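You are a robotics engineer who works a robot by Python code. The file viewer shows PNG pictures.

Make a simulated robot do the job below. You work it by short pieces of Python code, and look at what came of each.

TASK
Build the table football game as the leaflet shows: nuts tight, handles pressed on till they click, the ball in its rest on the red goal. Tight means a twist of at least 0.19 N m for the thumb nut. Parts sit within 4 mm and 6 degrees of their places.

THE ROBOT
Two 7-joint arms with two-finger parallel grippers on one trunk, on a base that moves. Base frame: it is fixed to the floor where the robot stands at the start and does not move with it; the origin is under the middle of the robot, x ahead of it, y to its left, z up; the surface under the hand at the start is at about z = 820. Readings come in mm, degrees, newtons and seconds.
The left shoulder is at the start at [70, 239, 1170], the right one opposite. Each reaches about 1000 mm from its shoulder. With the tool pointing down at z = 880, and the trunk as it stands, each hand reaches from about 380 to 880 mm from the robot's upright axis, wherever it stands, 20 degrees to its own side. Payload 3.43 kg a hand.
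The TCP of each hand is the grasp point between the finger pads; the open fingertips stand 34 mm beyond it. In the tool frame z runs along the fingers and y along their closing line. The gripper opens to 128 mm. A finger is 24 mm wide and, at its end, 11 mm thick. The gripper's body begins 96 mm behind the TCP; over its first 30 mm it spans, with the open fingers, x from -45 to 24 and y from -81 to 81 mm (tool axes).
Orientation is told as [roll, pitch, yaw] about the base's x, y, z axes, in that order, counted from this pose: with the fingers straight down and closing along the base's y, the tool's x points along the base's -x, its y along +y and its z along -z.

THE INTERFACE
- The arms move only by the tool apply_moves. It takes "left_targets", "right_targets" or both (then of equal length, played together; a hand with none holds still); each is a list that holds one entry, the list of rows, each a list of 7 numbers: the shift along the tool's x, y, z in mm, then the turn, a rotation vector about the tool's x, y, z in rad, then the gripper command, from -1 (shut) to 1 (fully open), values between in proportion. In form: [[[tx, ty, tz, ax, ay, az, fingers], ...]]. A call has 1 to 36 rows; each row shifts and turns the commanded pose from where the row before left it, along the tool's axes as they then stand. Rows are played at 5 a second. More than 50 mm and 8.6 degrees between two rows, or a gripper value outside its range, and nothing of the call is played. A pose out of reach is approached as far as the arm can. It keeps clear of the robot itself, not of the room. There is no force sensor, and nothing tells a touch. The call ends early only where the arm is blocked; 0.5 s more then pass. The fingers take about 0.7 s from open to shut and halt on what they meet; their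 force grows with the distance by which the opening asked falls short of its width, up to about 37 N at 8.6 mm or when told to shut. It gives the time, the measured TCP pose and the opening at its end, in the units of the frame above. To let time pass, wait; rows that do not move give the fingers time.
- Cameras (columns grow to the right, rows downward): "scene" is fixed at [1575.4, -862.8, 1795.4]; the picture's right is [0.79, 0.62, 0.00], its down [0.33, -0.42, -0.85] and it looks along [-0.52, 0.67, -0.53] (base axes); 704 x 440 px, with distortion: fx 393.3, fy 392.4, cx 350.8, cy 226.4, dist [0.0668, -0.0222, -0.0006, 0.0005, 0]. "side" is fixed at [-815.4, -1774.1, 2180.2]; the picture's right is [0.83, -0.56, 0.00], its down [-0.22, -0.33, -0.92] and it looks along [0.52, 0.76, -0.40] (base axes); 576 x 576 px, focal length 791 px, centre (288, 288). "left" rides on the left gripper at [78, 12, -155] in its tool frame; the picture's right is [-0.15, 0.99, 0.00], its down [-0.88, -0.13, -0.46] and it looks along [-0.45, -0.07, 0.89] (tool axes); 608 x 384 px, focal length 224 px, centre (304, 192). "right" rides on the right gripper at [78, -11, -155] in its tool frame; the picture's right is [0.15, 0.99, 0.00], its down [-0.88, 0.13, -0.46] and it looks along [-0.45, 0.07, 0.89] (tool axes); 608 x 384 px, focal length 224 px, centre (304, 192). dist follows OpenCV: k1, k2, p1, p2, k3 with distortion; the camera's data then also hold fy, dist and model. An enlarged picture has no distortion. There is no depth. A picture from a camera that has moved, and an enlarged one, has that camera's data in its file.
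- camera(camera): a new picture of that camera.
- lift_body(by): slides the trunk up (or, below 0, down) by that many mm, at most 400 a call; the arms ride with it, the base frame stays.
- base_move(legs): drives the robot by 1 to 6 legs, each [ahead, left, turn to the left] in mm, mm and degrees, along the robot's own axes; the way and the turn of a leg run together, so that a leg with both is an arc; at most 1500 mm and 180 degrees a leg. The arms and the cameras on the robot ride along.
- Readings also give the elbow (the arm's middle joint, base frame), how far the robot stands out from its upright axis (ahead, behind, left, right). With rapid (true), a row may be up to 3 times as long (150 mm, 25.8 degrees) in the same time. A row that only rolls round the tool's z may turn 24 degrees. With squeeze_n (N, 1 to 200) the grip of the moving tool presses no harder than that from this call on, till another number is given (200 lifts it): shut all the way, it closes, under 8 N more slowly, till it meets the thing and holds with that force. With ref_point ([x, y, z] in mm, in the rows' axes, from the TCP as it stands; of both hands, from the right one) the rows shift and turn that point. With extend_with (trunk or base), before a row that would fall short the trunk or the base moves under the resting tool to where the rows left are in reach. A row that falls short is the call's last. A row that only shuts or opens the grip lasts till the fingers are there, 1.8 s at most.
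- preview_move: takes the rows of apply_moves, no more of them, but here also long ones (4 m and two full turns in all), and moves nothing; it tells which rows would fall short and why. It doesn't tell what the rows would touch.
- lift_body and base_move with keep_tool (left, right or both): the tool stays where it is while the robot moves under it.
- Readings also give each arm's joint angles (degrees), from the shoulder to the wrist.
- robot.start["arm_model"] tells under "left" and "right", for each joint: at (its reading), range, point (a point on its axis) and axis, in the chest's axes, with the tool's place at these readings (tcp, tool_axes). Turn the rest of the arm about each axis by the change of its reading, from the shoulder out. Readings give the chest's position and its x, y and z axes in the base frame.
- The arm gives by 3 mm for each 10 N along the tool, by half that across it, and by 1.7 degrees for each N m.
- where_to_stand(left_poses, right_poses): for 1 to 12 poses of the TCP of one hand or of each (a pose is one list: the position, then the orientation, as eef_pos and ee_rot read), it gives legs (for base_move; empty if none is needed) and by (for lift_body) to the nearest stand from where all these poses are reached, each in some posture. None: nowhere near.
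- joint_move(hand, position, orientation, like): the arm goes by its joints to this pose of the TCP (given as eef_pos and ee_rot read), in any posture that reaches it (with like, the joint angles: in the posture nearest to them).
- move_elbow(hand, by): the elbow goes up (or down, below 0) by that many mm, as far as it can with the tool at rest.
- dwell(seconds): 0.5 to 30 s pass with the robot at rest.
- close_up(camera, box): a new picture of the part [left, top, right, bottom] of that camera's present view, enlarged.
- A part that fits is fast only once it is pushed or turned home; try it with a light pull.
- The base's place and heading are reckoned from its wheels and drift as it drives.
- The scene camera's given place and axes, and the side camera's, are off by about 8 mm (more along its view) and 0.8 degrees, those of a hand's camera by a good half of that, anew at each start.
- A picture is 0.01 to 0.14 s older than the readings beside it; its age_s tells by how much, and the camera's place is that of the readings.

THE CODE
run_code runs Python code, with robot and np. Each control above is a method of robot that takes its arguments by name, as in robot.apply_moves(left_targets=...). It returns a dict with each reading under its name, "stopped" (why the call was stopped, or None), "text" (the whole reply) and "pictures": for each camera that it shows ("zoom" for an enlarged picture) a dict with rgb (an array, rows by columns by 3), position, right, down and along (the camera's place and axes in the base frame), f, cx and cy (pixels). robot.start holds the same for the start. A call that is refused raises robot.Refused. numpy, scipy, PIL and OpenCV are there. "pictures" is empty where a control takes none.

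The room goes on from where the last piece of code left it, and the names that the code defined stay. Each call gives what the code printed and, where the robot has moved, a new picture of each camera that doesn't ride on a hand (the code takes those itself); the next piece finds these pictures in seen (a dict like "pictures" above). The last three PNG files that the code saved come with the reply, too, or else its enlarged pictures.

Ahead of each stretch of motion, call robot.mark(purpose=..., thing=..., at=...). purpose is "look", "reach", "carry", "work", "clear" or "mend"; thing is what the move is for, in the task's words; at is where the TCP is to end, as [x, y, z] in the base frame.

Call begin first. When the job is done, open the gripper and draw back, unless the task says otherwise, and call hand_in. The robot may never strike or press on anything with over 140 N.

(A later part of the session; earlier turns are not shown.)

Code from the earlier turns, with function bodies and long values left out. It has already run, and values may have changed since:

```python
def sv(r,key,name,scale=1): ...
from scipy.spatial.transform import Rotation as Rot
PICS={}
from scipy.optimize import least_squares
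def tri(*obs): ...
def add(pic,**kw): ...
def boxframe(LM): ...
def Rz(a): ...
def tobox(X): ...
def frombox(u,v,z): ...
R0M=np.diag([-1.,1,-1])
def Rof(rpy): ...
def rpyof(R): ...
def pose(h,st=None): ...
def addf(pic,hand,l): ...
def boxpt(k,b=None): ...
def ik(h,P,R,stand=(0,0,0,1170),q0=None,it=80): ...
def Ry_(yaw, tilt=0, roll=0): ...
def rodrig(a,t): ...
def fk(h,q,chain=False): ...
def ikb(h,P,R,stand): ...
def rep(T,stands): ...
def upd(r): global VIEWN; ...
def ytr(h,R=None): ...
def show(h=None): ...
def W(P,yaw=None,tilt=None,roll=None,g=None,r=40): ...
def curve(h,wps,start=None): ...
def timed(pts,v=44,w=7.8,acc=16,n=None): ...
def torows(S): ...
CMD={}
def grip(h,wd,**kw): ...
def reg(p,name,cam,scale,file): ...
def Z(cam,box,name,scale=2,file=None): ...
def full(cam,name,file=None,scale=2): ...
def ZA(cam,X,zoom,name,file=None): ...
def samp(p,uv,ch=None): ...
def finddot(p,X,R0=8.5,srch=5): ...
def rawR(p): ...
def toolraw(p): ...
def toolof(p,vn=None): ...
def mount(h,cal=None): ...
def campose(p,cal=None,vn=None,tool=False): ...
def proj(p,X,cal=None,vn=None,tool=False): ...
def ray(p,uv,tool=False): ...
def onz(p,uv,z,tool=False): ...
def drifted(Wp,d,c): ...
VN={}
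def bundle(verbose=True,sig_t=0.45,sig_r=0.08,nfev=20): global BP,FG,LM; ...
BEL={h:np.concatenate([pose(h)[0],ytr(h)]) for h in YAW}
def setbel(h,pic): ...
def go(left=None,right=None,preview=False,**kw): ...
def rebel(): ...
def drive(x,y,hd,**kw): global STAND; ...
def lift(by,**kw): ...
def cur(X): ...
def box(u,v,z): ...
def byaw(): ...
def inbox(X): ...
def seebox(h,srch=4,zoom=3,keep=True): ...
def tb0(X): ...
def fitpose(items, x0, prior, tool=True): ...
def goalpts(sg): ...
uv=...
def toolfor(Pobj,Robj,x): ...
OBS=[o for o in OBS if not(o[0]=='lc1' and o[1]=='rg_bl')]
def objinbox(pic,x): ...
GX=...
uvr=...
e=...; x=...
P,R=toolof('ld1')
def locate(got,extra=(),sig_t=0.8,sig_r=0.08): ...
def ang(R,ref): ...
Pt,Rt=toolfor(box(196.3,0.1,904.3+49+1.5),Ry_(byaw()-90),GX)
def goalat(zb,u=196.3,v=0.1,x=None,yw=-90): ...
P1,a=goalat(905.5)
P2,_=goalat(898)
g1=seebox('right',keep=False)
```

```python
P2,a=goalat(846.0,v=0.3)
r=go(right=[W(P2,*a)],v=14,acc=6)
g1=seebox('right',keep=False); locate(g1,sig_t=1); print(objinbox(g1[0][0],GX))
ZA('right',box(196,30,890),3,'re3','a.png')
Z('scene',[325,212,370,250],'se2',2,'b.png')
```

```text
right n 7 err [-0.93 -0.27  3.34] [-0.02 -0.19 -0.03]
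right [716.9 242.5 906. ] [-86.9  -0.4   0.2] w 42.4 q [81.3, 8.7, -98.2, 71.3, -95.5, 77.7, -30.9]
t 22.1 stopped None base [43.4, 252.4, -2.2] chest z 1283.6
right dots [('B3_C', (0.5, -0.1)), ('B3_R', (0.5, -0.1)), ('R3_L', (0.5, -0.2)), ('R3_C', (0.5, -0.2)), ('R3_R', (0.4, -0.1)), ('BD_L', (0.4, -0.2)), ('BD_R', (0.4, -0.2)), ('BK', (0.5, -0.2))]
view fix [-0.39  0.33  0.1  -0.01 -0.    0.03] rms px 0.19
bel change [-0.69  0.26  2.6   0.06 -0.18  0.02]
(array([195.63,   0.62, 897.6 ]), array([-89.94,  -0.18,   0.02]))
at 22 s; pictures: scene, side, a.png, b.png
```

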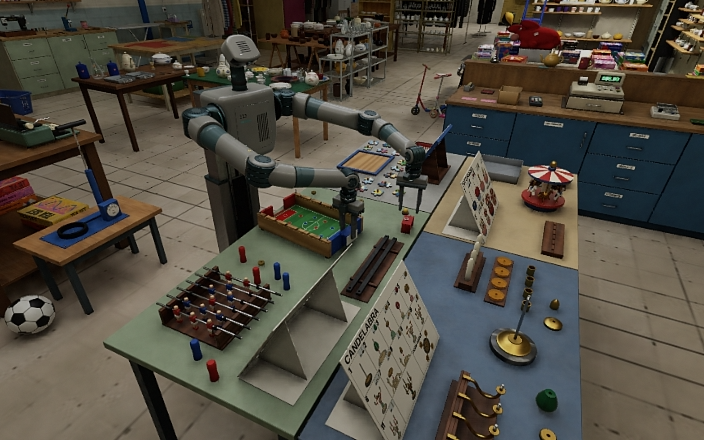

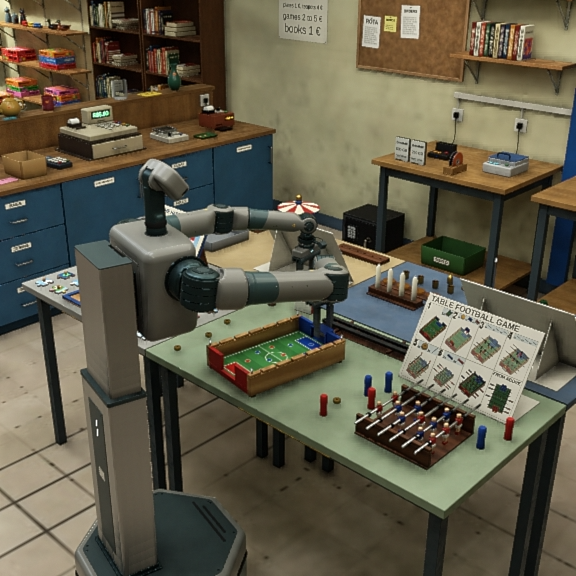

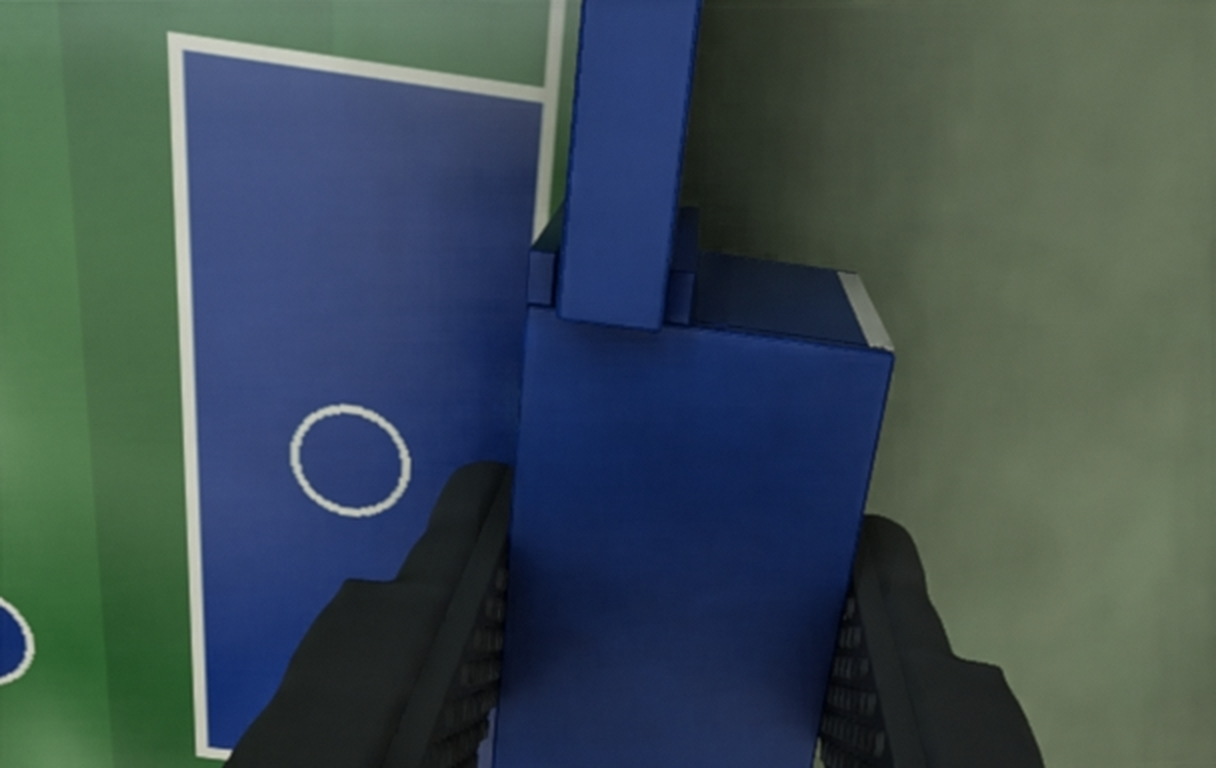

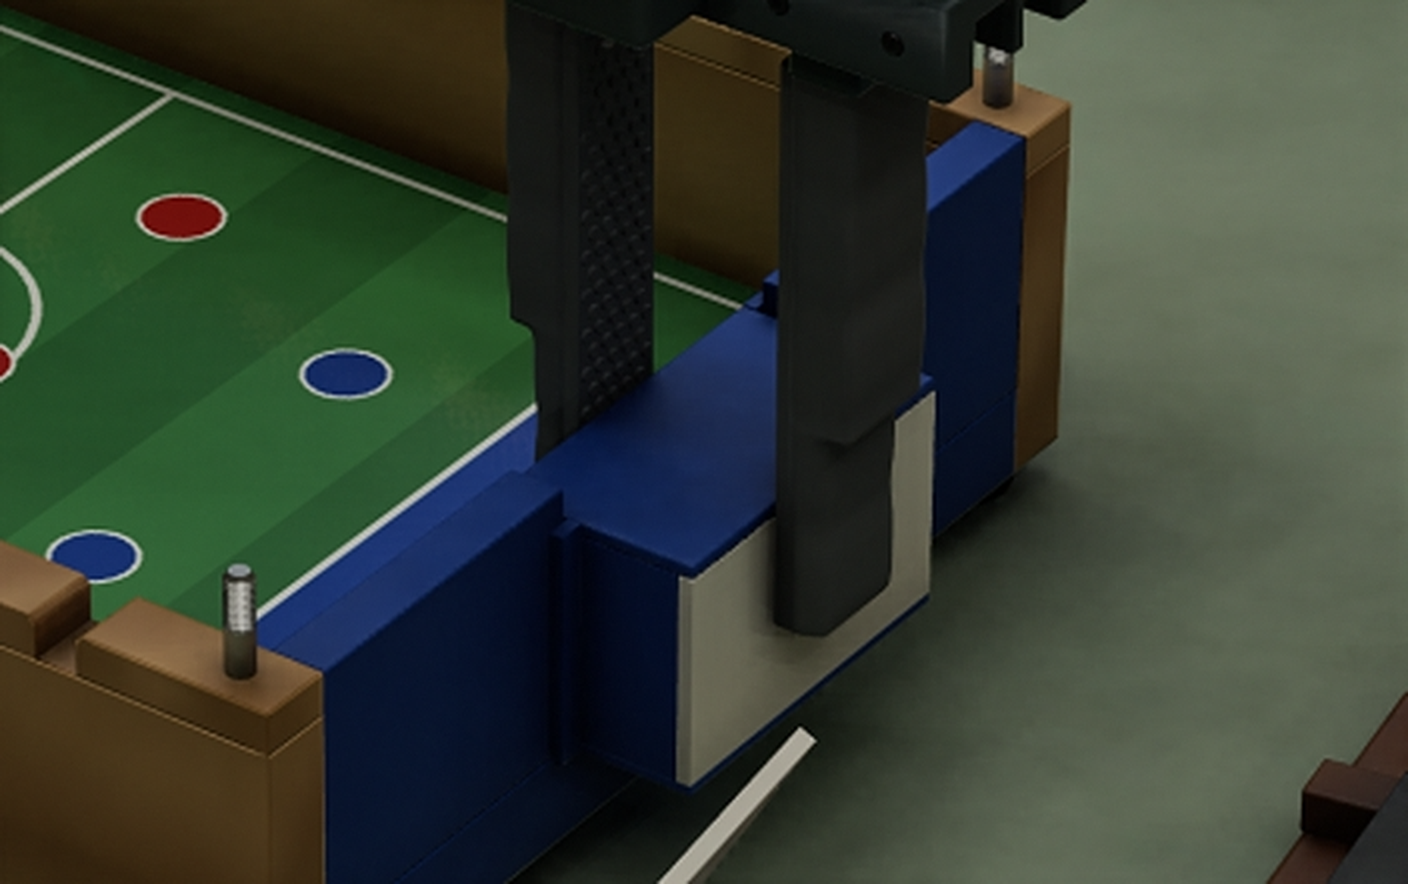

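```python
robot.mark(purpose='clear',thing='blue goal',at=[620,-90,1020])
r=grip('right',62)
P,R=toolof('ld1'); setbel('left','ld1'); Pg=P+R@np.array([0.44,-1.1,79.76-7.7]); print(Pg)
p0=BEL['right'][:3]
robot.mark(purpose='reach',thing='red goal',at=Pg.tolist())
wr=[W(p0+[0,0,90],r=45),W((610,-90,1020),-20,0,0,g=34)]
r=go(right=wr,left=[W(Pg,109.1,0,0)])
r=grip('left',0)
ZA('left',pose('left')[0]+pose('left')[1]@np.array([10,0,20]),2.8,'le1','a.png')
```

```text
right [715.4 242.7 902.7] [-87.4  -0.3   0.2] w 61.8 q [81.1, 8.7, -98.3, 71.3, -95.6, 77.6, -30.4]
t 22.9 stopped None base [43.4, 252.3, -2.2] chest z 1283.4
[844.72 528.24 878.38]
left n 14 err [ 0.48 -0.54  0.72] [-0.  -0.2  0. ]
left [845.2 527.7 879.1] [109.1  -0.2   0. ] w 65.6 q [77.2, 22.5, -90.6, 40.6, -93.5, 77.1, -50.9]
t 27.0 stopped None base [43.4, 252.3, -2.2] chest z 1285.1
right n 14 err [-4.  -2.1 -4.2] [-0.5  0.1  0.5]
right [ 606.   -92.1 1015.8] [-20.5   0.1   0.5] w 34.6 q [91.2, 55.6, -96.4, 108.3, -91.3, 84.1, -108.3]
t 27.0 stopped None base [43.4, 252.3, -2.2] chest z 1285.1
left [845.  527.7 878.9] [109.1  -0.2   0.1] w 42.7 q [77.2, 22.5, -90.6, 40.4, -93.4, 77.2, -51.0]
t 28.2 stopped None base [43.4, 252.3, -2.2] chest z 1285.1
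at 28 s; pictures: scene, side, a.png
```

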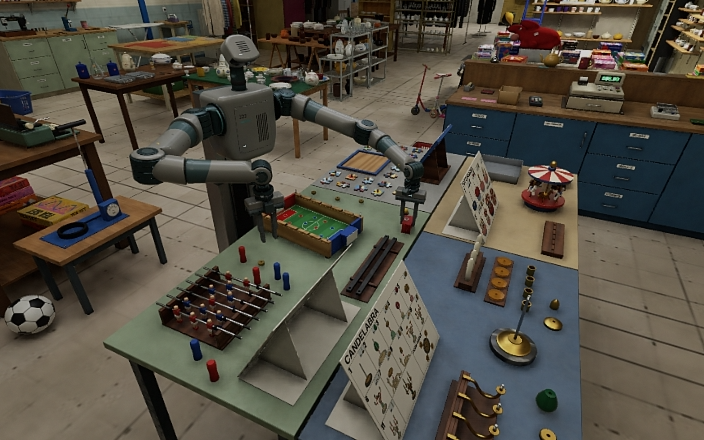

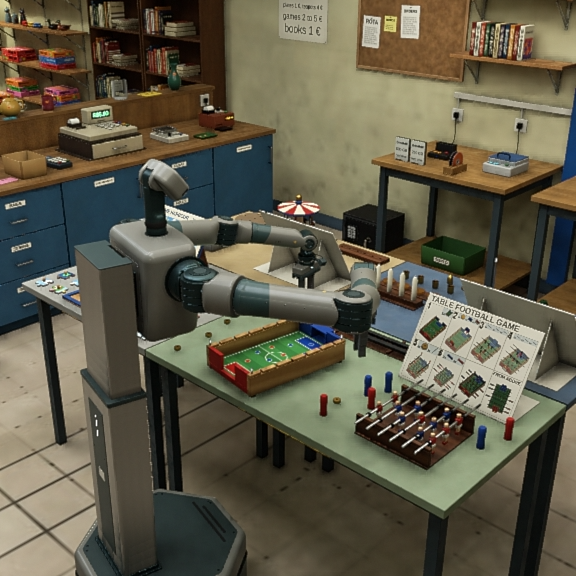

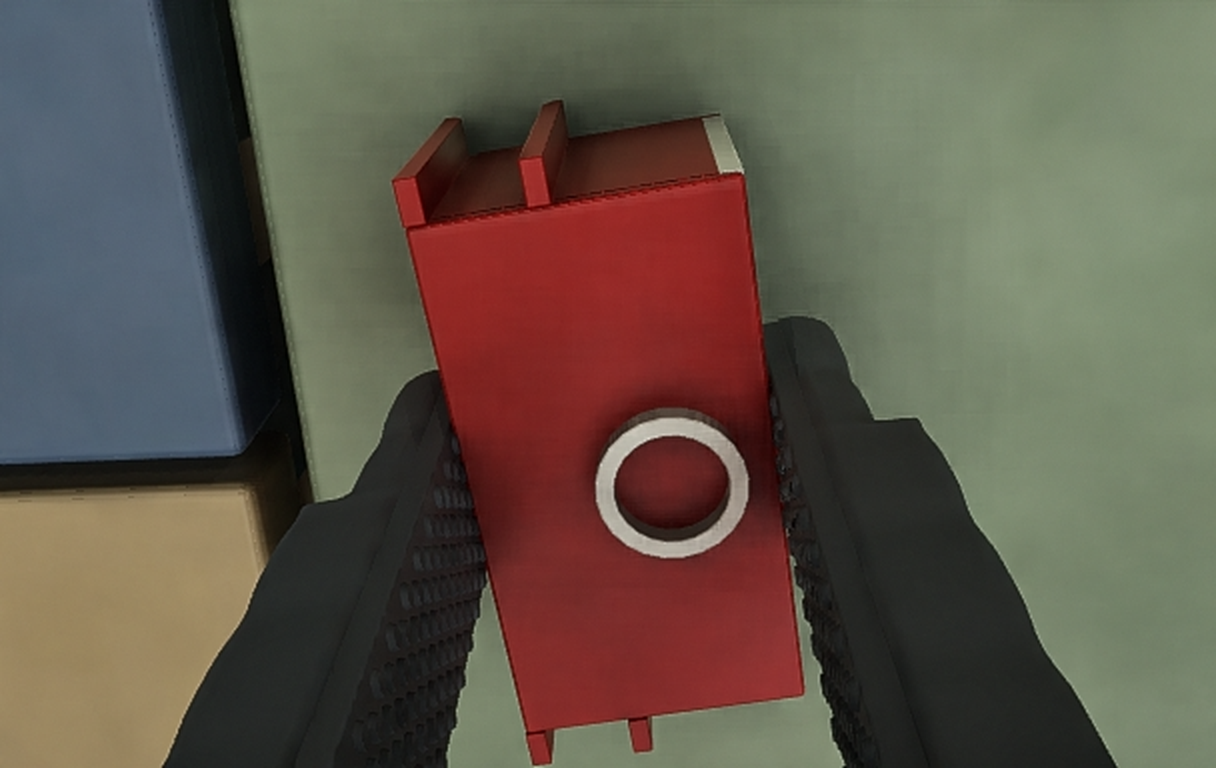

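```python
BEL['right']=np.concatenate([pose('right')[0],ytr('right')])
uvr=[(407,229),(745,174),(804,694),(527,732),(393,180),(416,177),(520,159),(543,156),(533,765),(552,763),(633,751),(653,749),(445,119),(462,117),(546,101),(563,99)]
GXL,e,sd=fitpose([('le1',m,np.array(u)) for m,u in zip(goalpts(1),uvr)],np.array([0,-12,9,0,0,0.]),np.array([5,5,1,1,.5,2])); print(GXL,sd,e.round(1).tolist())
P1,a=goalat(911,u=-196.2,v=0,x=GXL,yw=90); print(P1,a)
p0=BEL['left'][:3]
wl=[W(p0+[-10,-5,125],r=70),W(P1+[40,20,25],*a,r=30),W(P1,*a)]
r=go(left=wl,preview=True)
```

```text
[ -0.26 -12.13   9.52   0.27  -0.12  -0.09] [0.06 0.05 0.19 0.14 0.11 0.06] [[-1.5, -0.7], [-2.3, 0.8], [-0.8, 2.2], [-0.4, 1.3], [1.0, -0.1], [0.9, -0.8], [0.1, 0.6], [0.2, -0.1], [1.1, -0.4], [0.4, -0.8], [1.6, 0.3], [0.1, -0.1], [0.4, -0.9], [1.3, -1.8], [-2.1, 1.0], [-1.0, 0.1]]
[301.63 217.58 969.58] [93.59 -0.12  0.27]
20 rows: every row is in reach
at 28 s; pictures: scene, side
```

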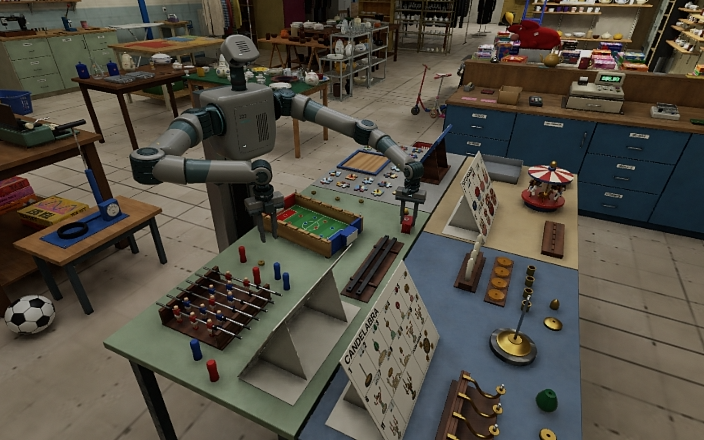

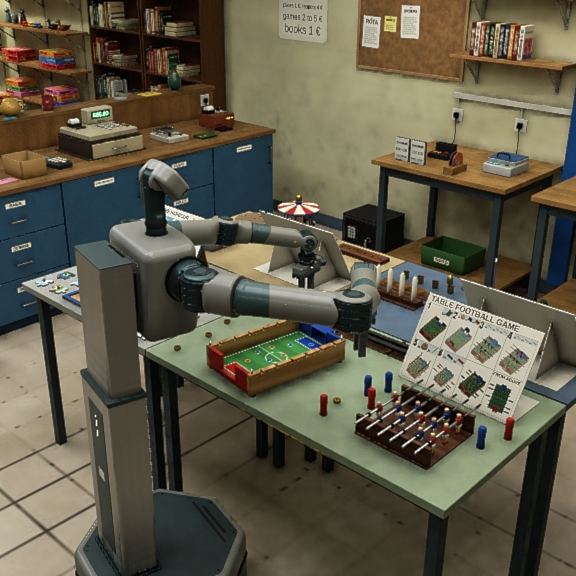

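```python
robot.mark(purpose='carry',thing='red goal',at=[302,218,907])
r=go(left=wl)
g2=seebox('left')
ZA('left',box(-196,-30,915),3,'lf1','a.png')
Z('side',[200,335,260,395],'df1',2,'b.png')
Z('scene',[255,185,305,230],'sf1',2,'c.png')
```

```text
left n 20 err [-1.13  2.32  1.42] [0.01 0.02 0.03]
left [300.5 219.9 971. ] [93.6 -0.1  0.3] w 42.7 q [77.3, 2.2, -97.4, 140.8, -104.3, 94.7, 54.0]
t 33.4 stopped None base [43.4, 252.3, -2.2] chest z 1286.3
left dots [('RK', (-1.4, 1.3)), ('RD_L', (-1.3, 1.4)), ('RD_R', (-1.5, 1.3)), ('B3_L', (-1.3, 1.4)), ('B3_C', (-1.4, 1.3)), ('B3_R', (-1.5, 1.2)), ('R3_L', (-1.2, 1.4)), ('R3_C', (-1.4, 1.3)), ('R3_R', (-1.6, 1.2)), ('BD_L', (-1.3, 1.3)), ('BD_R', (-1.5, 1.2)), ('BK', (-1.2, 1.2))]
at 33 s; pictures: scene, side, a.png, b.png, c.png
```

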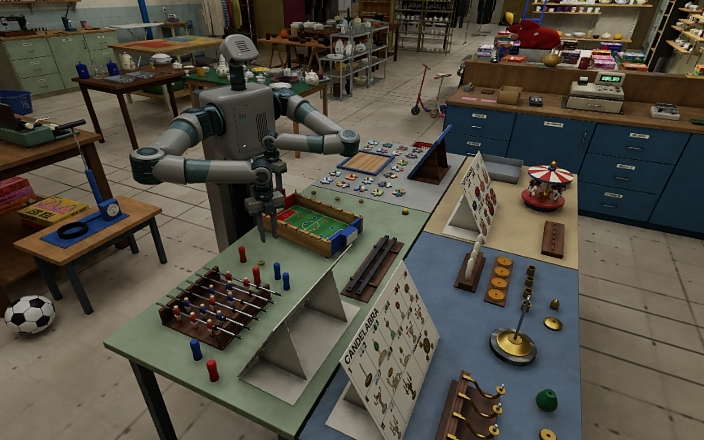

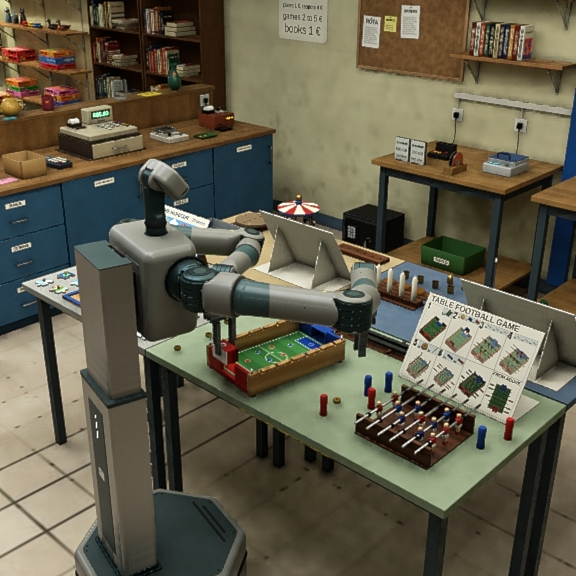

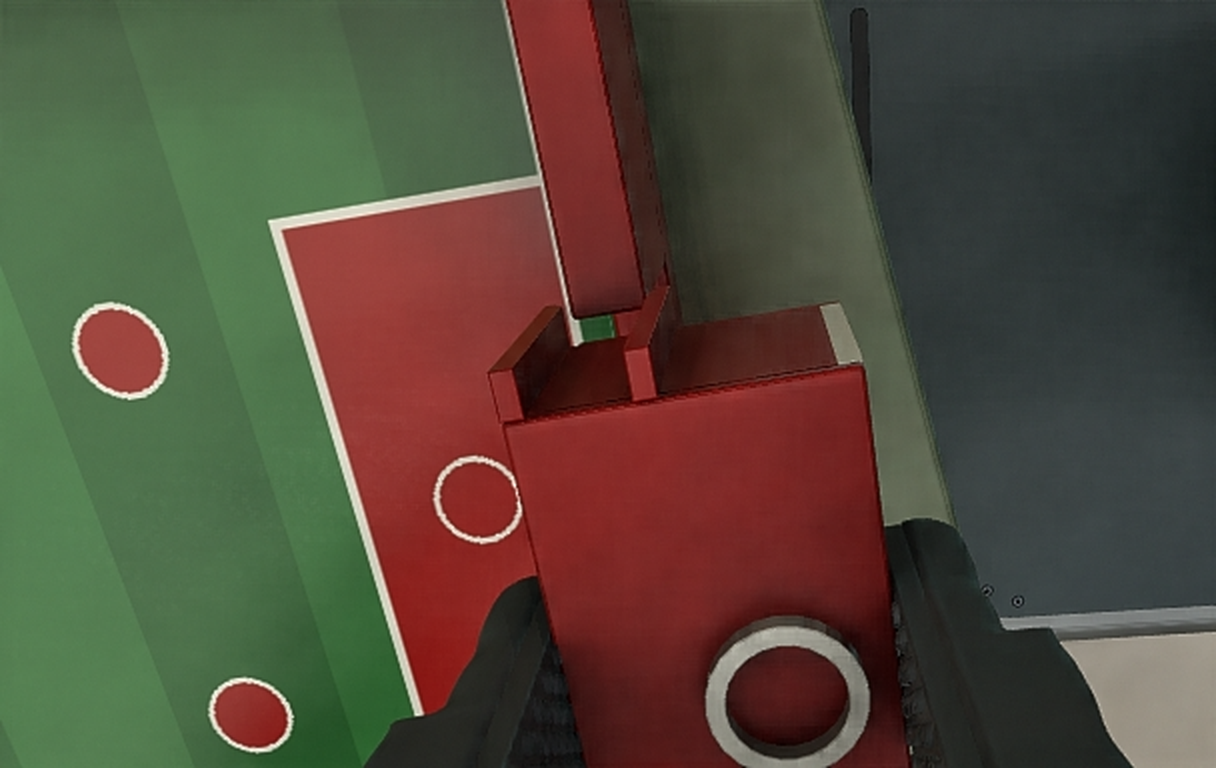

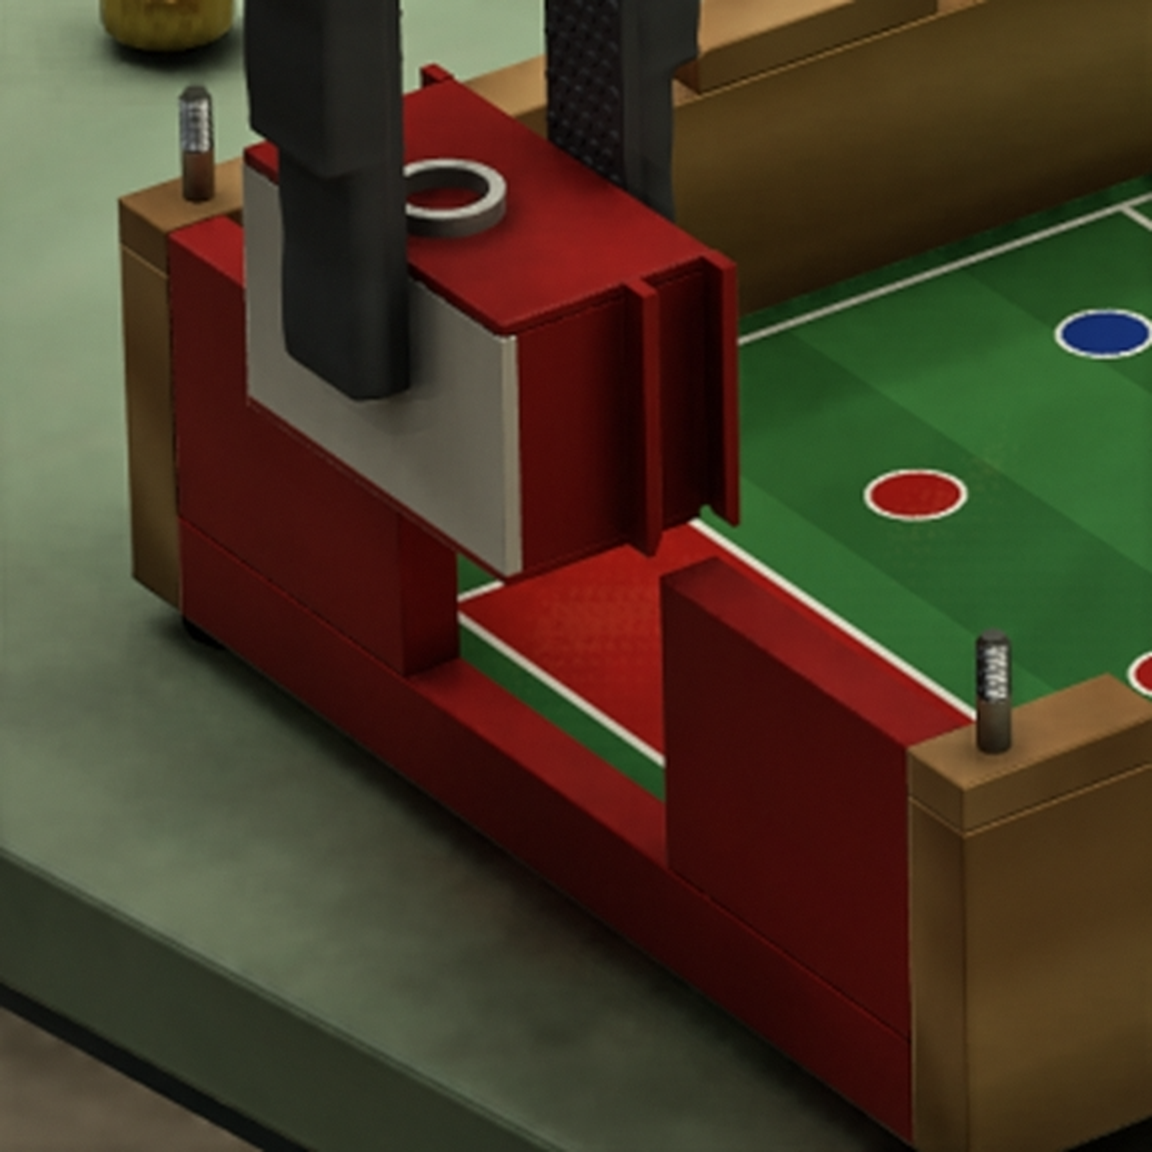

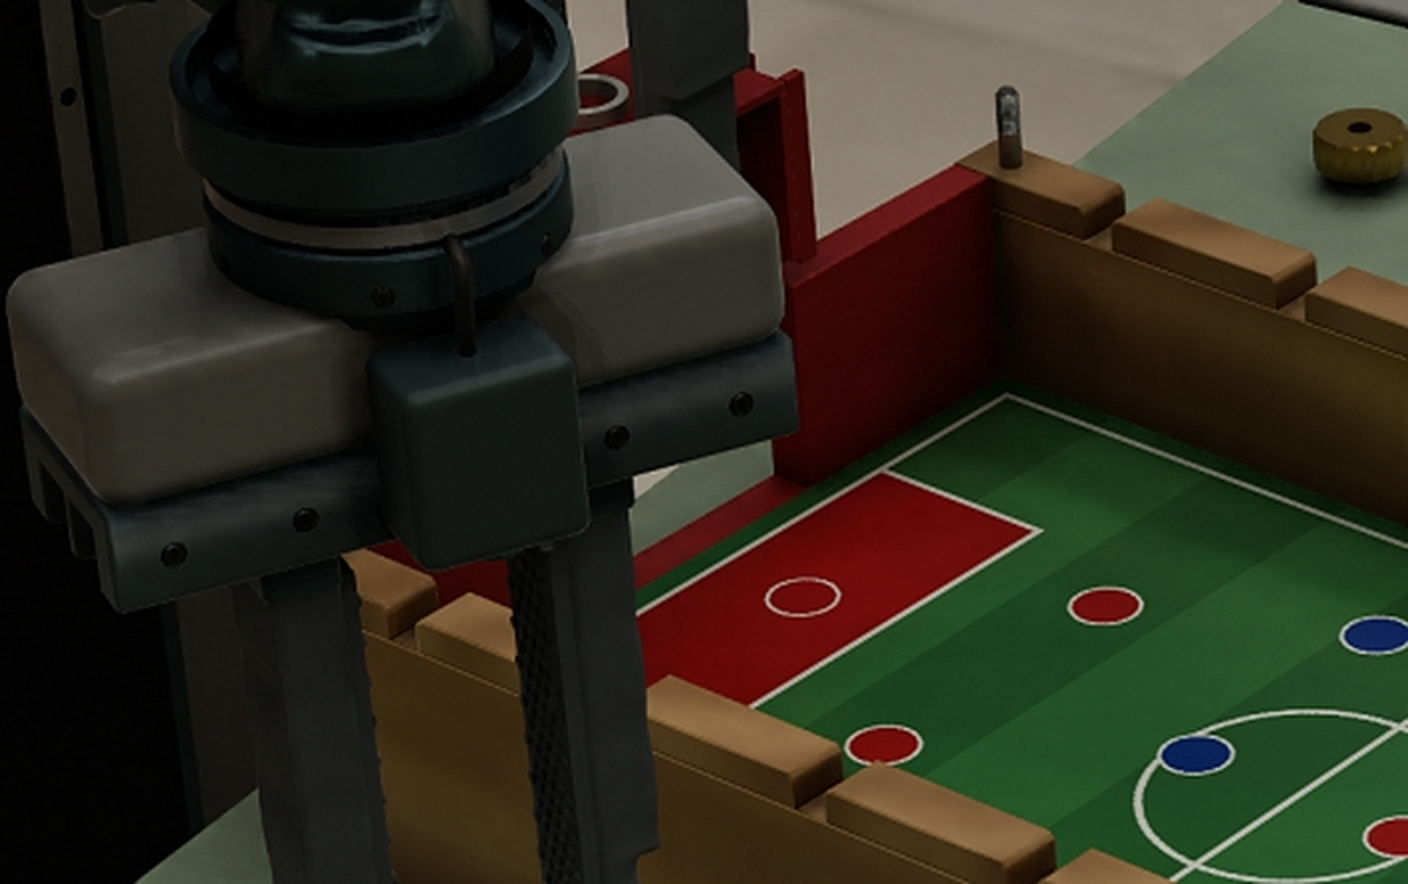

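```python
LM=bundle()
GXL,e,sd=fitpose([('le1',m,np.array(u)) for m,u in zip(goalpts(1),uvr)],np.array([0,-12,9,0,0,0.]),np.array([5,5,1,1,.5,2])); print(GXL)
locate(g2,sig_t=1.5)
print(objinbox('lf1',GXL))
print('wall',inbox(onz('lf1',(573,318),904.2)),inbox(onz('lf1',(643,309),904.2)),inbox(onz('lf1',(508,0),904.2)),inbox(onz('lf1',(596,0),904.2)))
print('flange check',[proj('lf1',GXL[:3]+Rot.from_rotvec(np.radians(GXL[3:])).as_matrix()@np.array(m),tool=True) for m in goalpts(1)[:8]])
```

```text
left [2.05 2.77 7.96 0.24 0.25 0.45] sd [0.26 0.36 0.68 0.07 0.06 0.06]
right [ 6.13 -2.29  7.06  0.06 -0.22 -0.05] sd [0.23 0.34 0.65 0.06 0.05 0.05]
scene [  3.48  -1.11 -13.1    0.     0.58  -0.91] sd [1.85 1.19 1.34 0.03 0.06 0.04]
side [ 1.58 -0.57  4.73 -0.64 -0.04 -0.43] sd [3.01 2.47 3.23 0.04 0.06 0.09]
box [511.47 234.63 847.84   3.69  62.06  40.01  68.02 189.98 121.08  77.99] sd [0.43 0.36 0.7  0.06] fg [11.7   1.02 33.84] rms 0.5513089106577479 fing [ 0.18 -2.08  1.99 -2.46 -1.79  0.18 -1.47  1.55 -0.7   0.1   0.02 -1.49  0.66  0.33  1.94  1.48 -0.14 -2.38 -0.4  -0.18 -0.23  1.6  -0.87  0.41
  0.79  0.73  0.84  0.21 -0.39 -0.27  0.48  0.29]
drift {0: array([0., 0., 0.]), 1: array([-2.49, -3.19, -0.07])}
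{('left', 0): array([ 0.47,  0.07, -0.36, -0.03, -0.04,  0.02]), ('left', 5): array([ 0.14,  0.08, -0.18,  0.05,  0.  ,  0.  ]), ('left', 6): array([ 0.37,  0.06,  0.06,  0.01, -0.02,  0.01]), ('left', 13): array([ 0.72, -0.62, -0.07, -0.06, -0.01, -0.  ]), ('right', 0): array([-0.26,  0.36,  0.34, -0.02, -0.05,  0.01]), ('right', 1): array([-0.43, -0.46, -0.58, -0.01,  0.  ,  0.05]), ('right', 5): array([-0.55,  0.14,  0.7 , -0.01,  0.01, -0.01]), ('right', 6): array([-0.73,  0.25,  0.3 ,  0.05,  0.06,  0.02])}
bad d1 rg_bl [-3.8  -0.03]
[ -0.2  -12.15   9.39   0.25  -0.07  -0.06]
view fix [ 0.77 -0.7  -0.09 -0.04 -0.    0.01] rms px 0.16
bel change [-1.37  2.19  1.43 -0.   -0.02  0.04]
(array([-196.94,    1.7 ,  961.55]), array([90.02, -0.07,  0.06]))
wall [-190.14  -40.31  904.2 ] [-201.1   -39.96  904.2 ] [-190.3   -83.82  904.2 ] [-202.49  -81.96  904.2 ]
flange check [array([502.25, 424.32]), array([863.27, 367.03]), array([928.03, 925.42]), array([631.83, 965.08]), array([489.84, 372.56]), array([514.35, 368.61]), array([624.87, 350.81]), array([649.68, 346.81])]
at 33 s; pictures: none, as the robot has not moved
```

```python
robot.mark(purpose='work',thing='red goal',at=[302,218,906])
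P1,a=goalat(906.5,u=-196.2,v=0,x=GXL,yw=90); P2,_=goalat(898,u=-196.2,v=0,x=GXL,yw=90)
r=go(left=[W(P1,*a,r=1),W(P2)],v=4,acc=4)
g2=seebox('left',keep=False); locate(g2,sig_t=1.5); o=objinbox(g2[0][0],GXL); print(o)
if o[0][2]-49<899.8:
    P2,a=goalat(846.3,u=-196.2,v=0,x=GXL,yw=90)
    r=go(left=[W(P2,*a)],v=14,acc=6); keep=BEL['left'].copy()
    g2=seebox('left',keep=False); locate(g2,sig_t=1.5); print(objinbox(g2[0][0],GXL)); BEL['left']=keep
ZA('left',box(-196,-30,900),3,'lg1','a.png')
Z('side',[200,335,260,395],'dg1',2,'b.png')
```

```text
left n 5 err [ 1.1  -1.61  3.75] [ 0.04 -0.73 -0.05]
left [302.2 216.5 960.2] [93.6 -0.8  0.2] w 42.6 q [77.1, 2.1, -98.8, 140.1, -106.0, 93.6, 53.6]
t 34.7 stopped None base [43.4, 252.4, -2.2] chest z 1283.1
left dots [('RK', (0.3, 0.7)), ('RD_L', (0.3, 0.6)), ('RD_R', (0.2, 0.6)), ('B3_L', (0.3, 0.6)), ('B3_C', (0.2, 0.5)), ('B3_R', (0.1, 0.6)), ('R3_L', (0.2, 0.5)), ('R3_C', (0.1, 0.5)), ('R3_R', (0.0, 0.5)), ('BD_L', (0.1, 0.4)), ('BD_R', (-0.0, 0.4)), ('BK', (0.1, 0.4))]
view fix [-0.28 -0.67  0.1  -0.02 -0.01  0.04] rms px 0.15
bel change [-0.04 -1.87  4.94  0.06 -0.72 -0.11]
(array([-196.34,   -1.97,  951.96]), array([90.06, -0.72, -0.11]))
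at 35 s; pictures: scene, side, a.png, b.png
```

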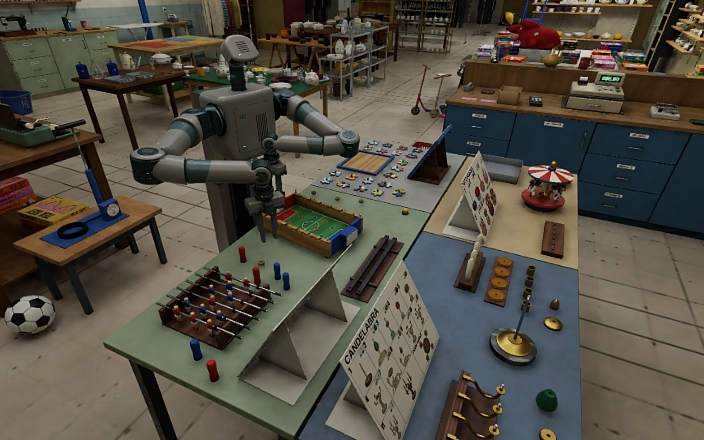

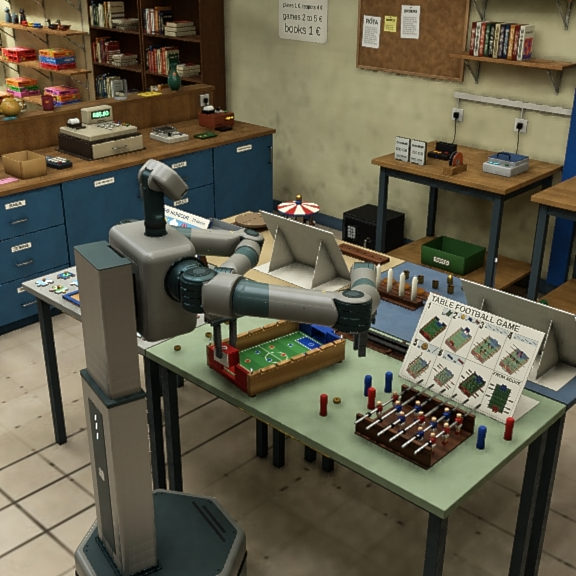

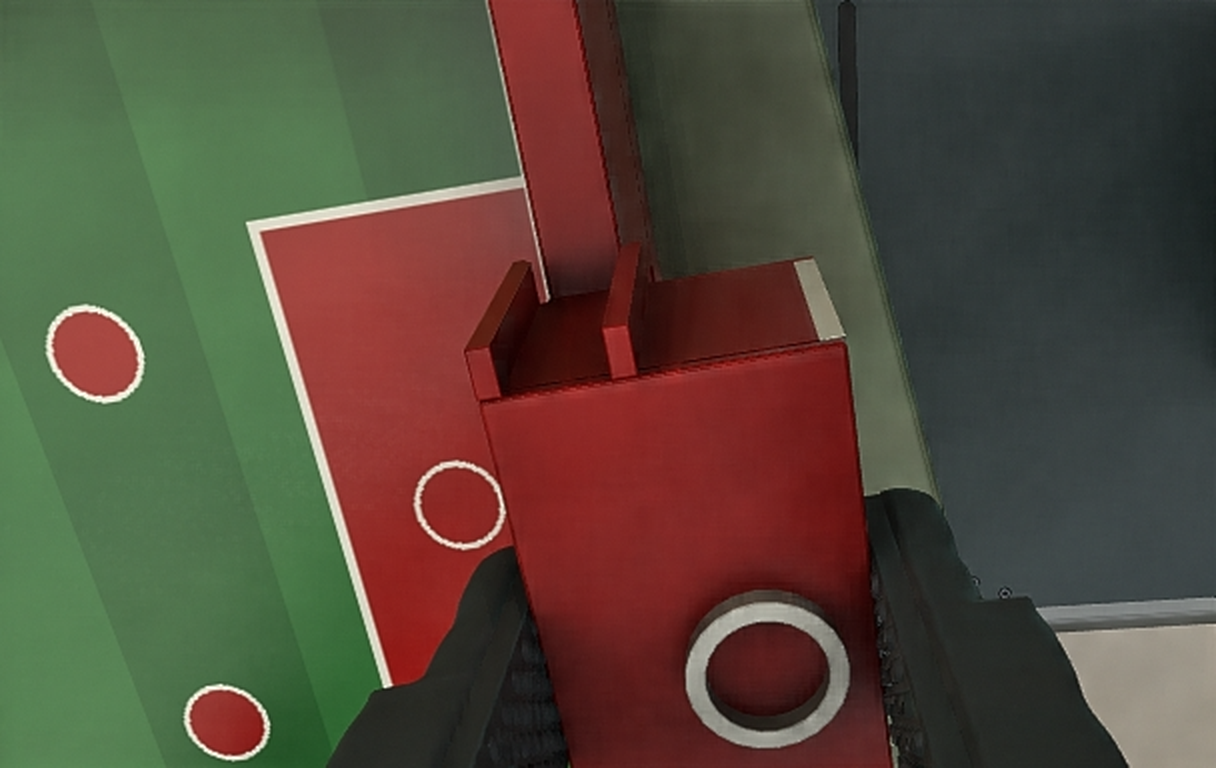

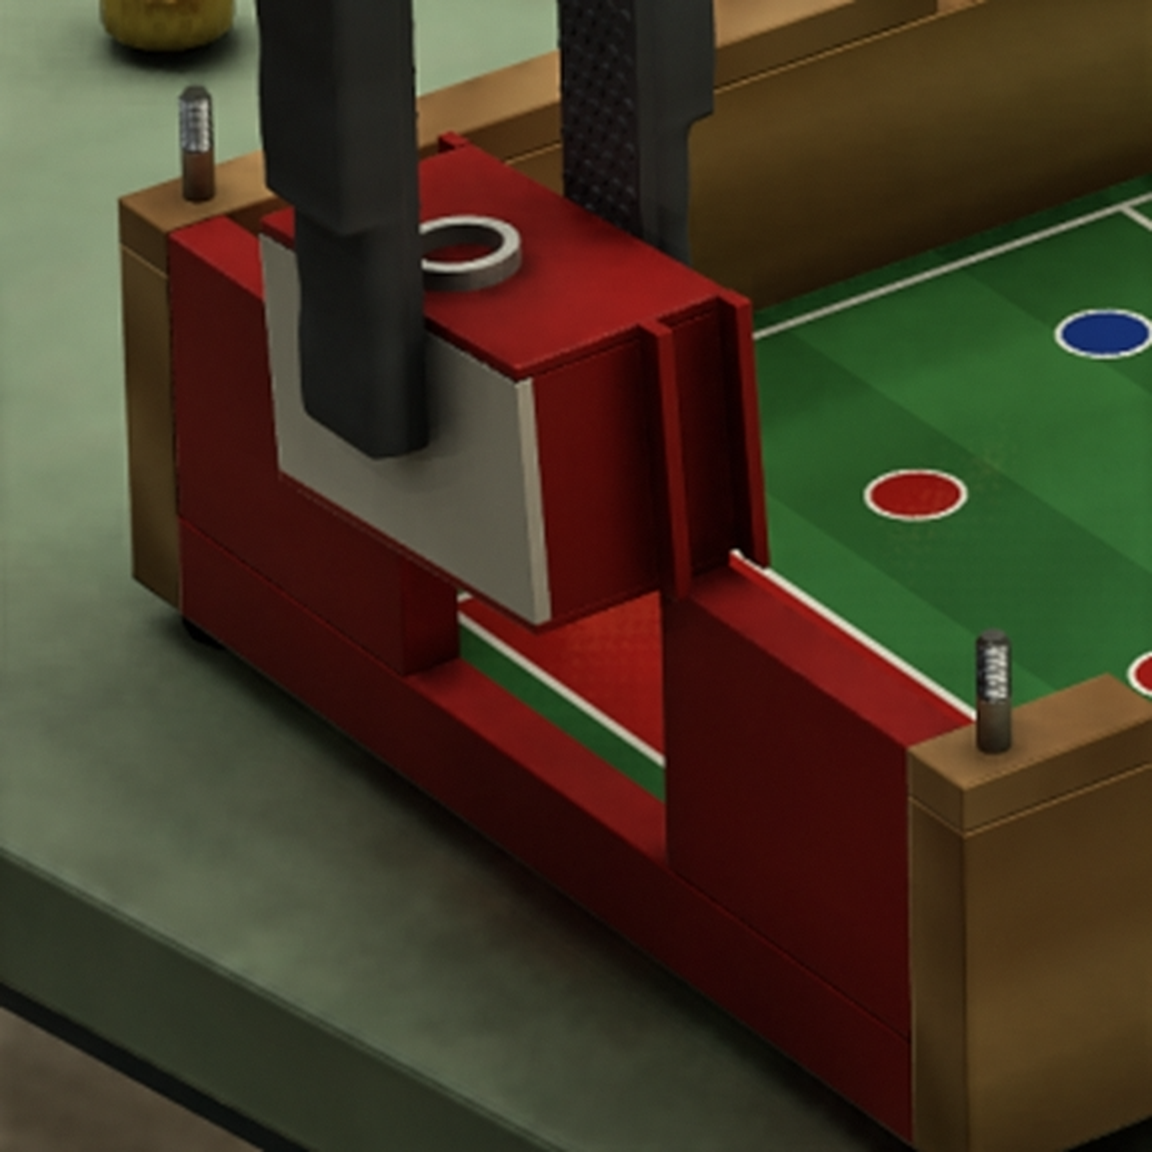

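```python
BEL['left']=CMD['left'][:6].copy()
ZA('left',pose('left')[0]+pose('left')[1]@np.array([10,0,20]),2.7,'lg2','a.png')
```

```text
at 35 s; pictures: a.png
```

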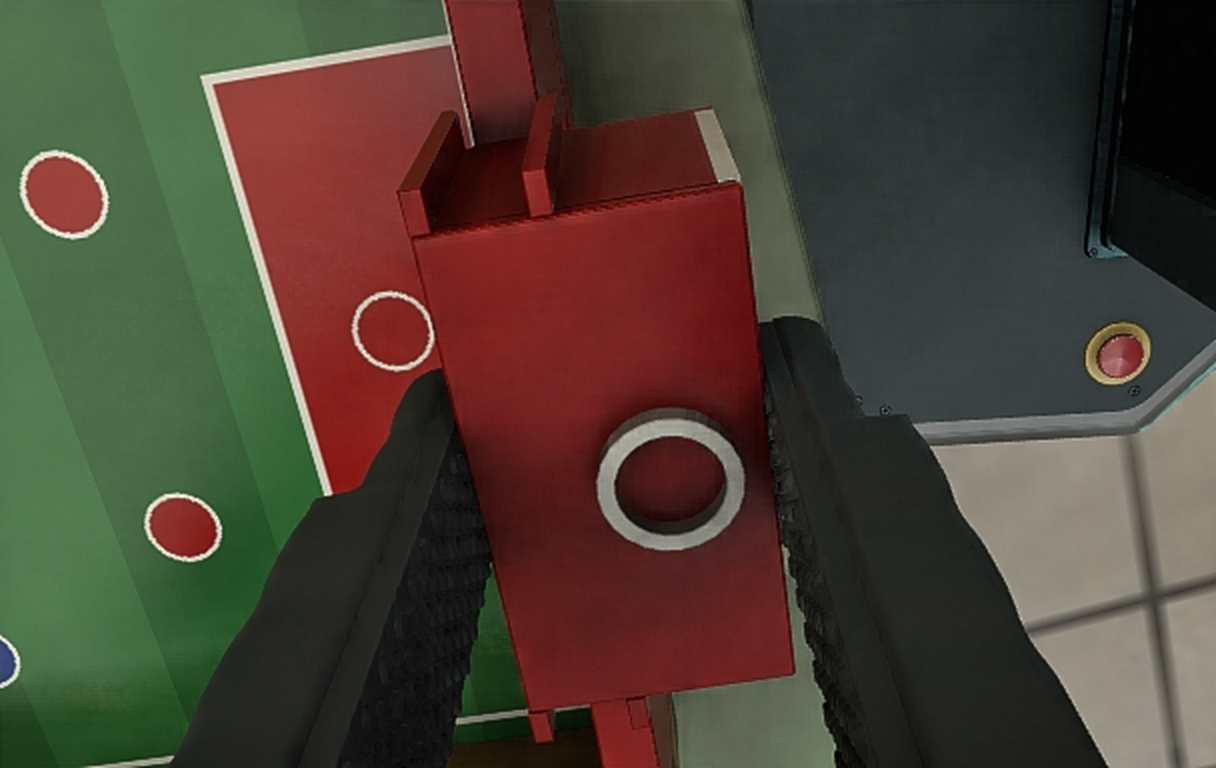

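```python
uvr=[(412,238),(742,183),(795,674),(527,711),(398,191),(421,188),(522,169),(545,166),(535,742),(554,740),(632,729),(651,727),(444,112),(459,111),(543,96),(559,94)]
GXL2,e,sd=fitpose([('lg2',m,np.array(u)) for m,u in zip(goalpts(1),uvr)],GXL.copy(),np.array([5,5,3,1,10,2])); print(GXL2,sd,e.round(1).tolist())
print(objinbox('lg2',GXL2)); print(goalat(907,u=-196.2,v=0,x=GXL2,yw=90),BEL['left'])
print('ring',onz('le1',(672,487),GXL[2]-4.6,True))
```

```text
[ -0.23 -12.18   8.81   0.68   2.96   0.11] [0.07 0.06 0.2  0.15 0.12 0.07] [[-1.7, -1.4], [-1.6, 1.7], [-0.9, 2.8], [2.3, 1.9], [0.6, -1.1], [0.1, -1.7], [0.5, 1.2], [0.3, 0.5], [1.5, -0.2], [-0.0, -0.5], [0.7, -0.2], [-0.6, -0.5], [-0.3, 0.3], [2.3, -1.6], [-2.3, 0.5], [-0.5, -0.3]]
(array([-196.32,   -1.93,  952.54]), array([89.88, -3.75, -0.55]))
(array([301.17, 217.58, 964.93]), array([93.71,  2.96,  0.68])) [301.1  218.11 956.45  93.56  -0.07   0.25]
ring [0.48 6.7  4.79]
at 35 s; pictures: none, as the robot has not moved
```

```python
robot.mark(purpose='mend',thing='red goal',at=[301,218,965])
P1,a=goalat(913,u=-196.2,v=1.0,x=GXL2,yw=90); P2,_=goalat(906.5,u=-196.2,v=1.0,x=GXL2,yw=90)
r=go(left=[W(P1,*a,r=0.5),W(P2)],v=8,acc=5,w=1.5)
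g2=seebox('left',keep=False); locate(g2,sig_t=1.5); print(objinbox(g2[0][0],GXL2))
ZA('left',pose('left')[0]+pose('left')[1]@np.array([10,0,20]),2.7,'lg3','a.png')
Z('side',[200,335,260,395],'dg2',2,'b.png')
```

```text
left n 5 err [ 3.59 -1.98 -1.53] [ 0.09 -0.06 -0.08]
left [304.7 216.6 962.9] [93.8  2.9  0.6] w 42.5 q [77.9, 0.8, -98.4, 138.1, -102.0, 94.7, 53.2]
t 36.5 stopped None base [43.4, 252.3, -2.2] chest z 1283.5
left dots [('RK', (0.4, 1.2)), ('RD_L', (0.5, 1.3)), ('RD_R', (0.5, 1.1)), ('B3_L', (0.7, 1.5)), ('B3_C', (0.6, 1.3)), ('B3_R', (0.6, 1.1)), ('R3_L', (0.9, 1.5)), ('R3_C', (0.8, 1.3)), ('R3_R', (0.7, 1.1)), ('BD_L', (1.0, 1.5)), ('BD_R', (0.9, 1.2)), ('BK', (1.4, 1.4))]
view fix [-0.16 -0.92 -0.49 -0.05  0.03 -0.01] rms px 0.17
bel change [ 1.57 -1.88 -0.43  0.04 -0.16 -0.11]
(array([-194.74,   -0.99,  955.09]), array([90.04, -0.16, -0.11]))
at 37 s; pictures: scene, side, a.png, b.png
```

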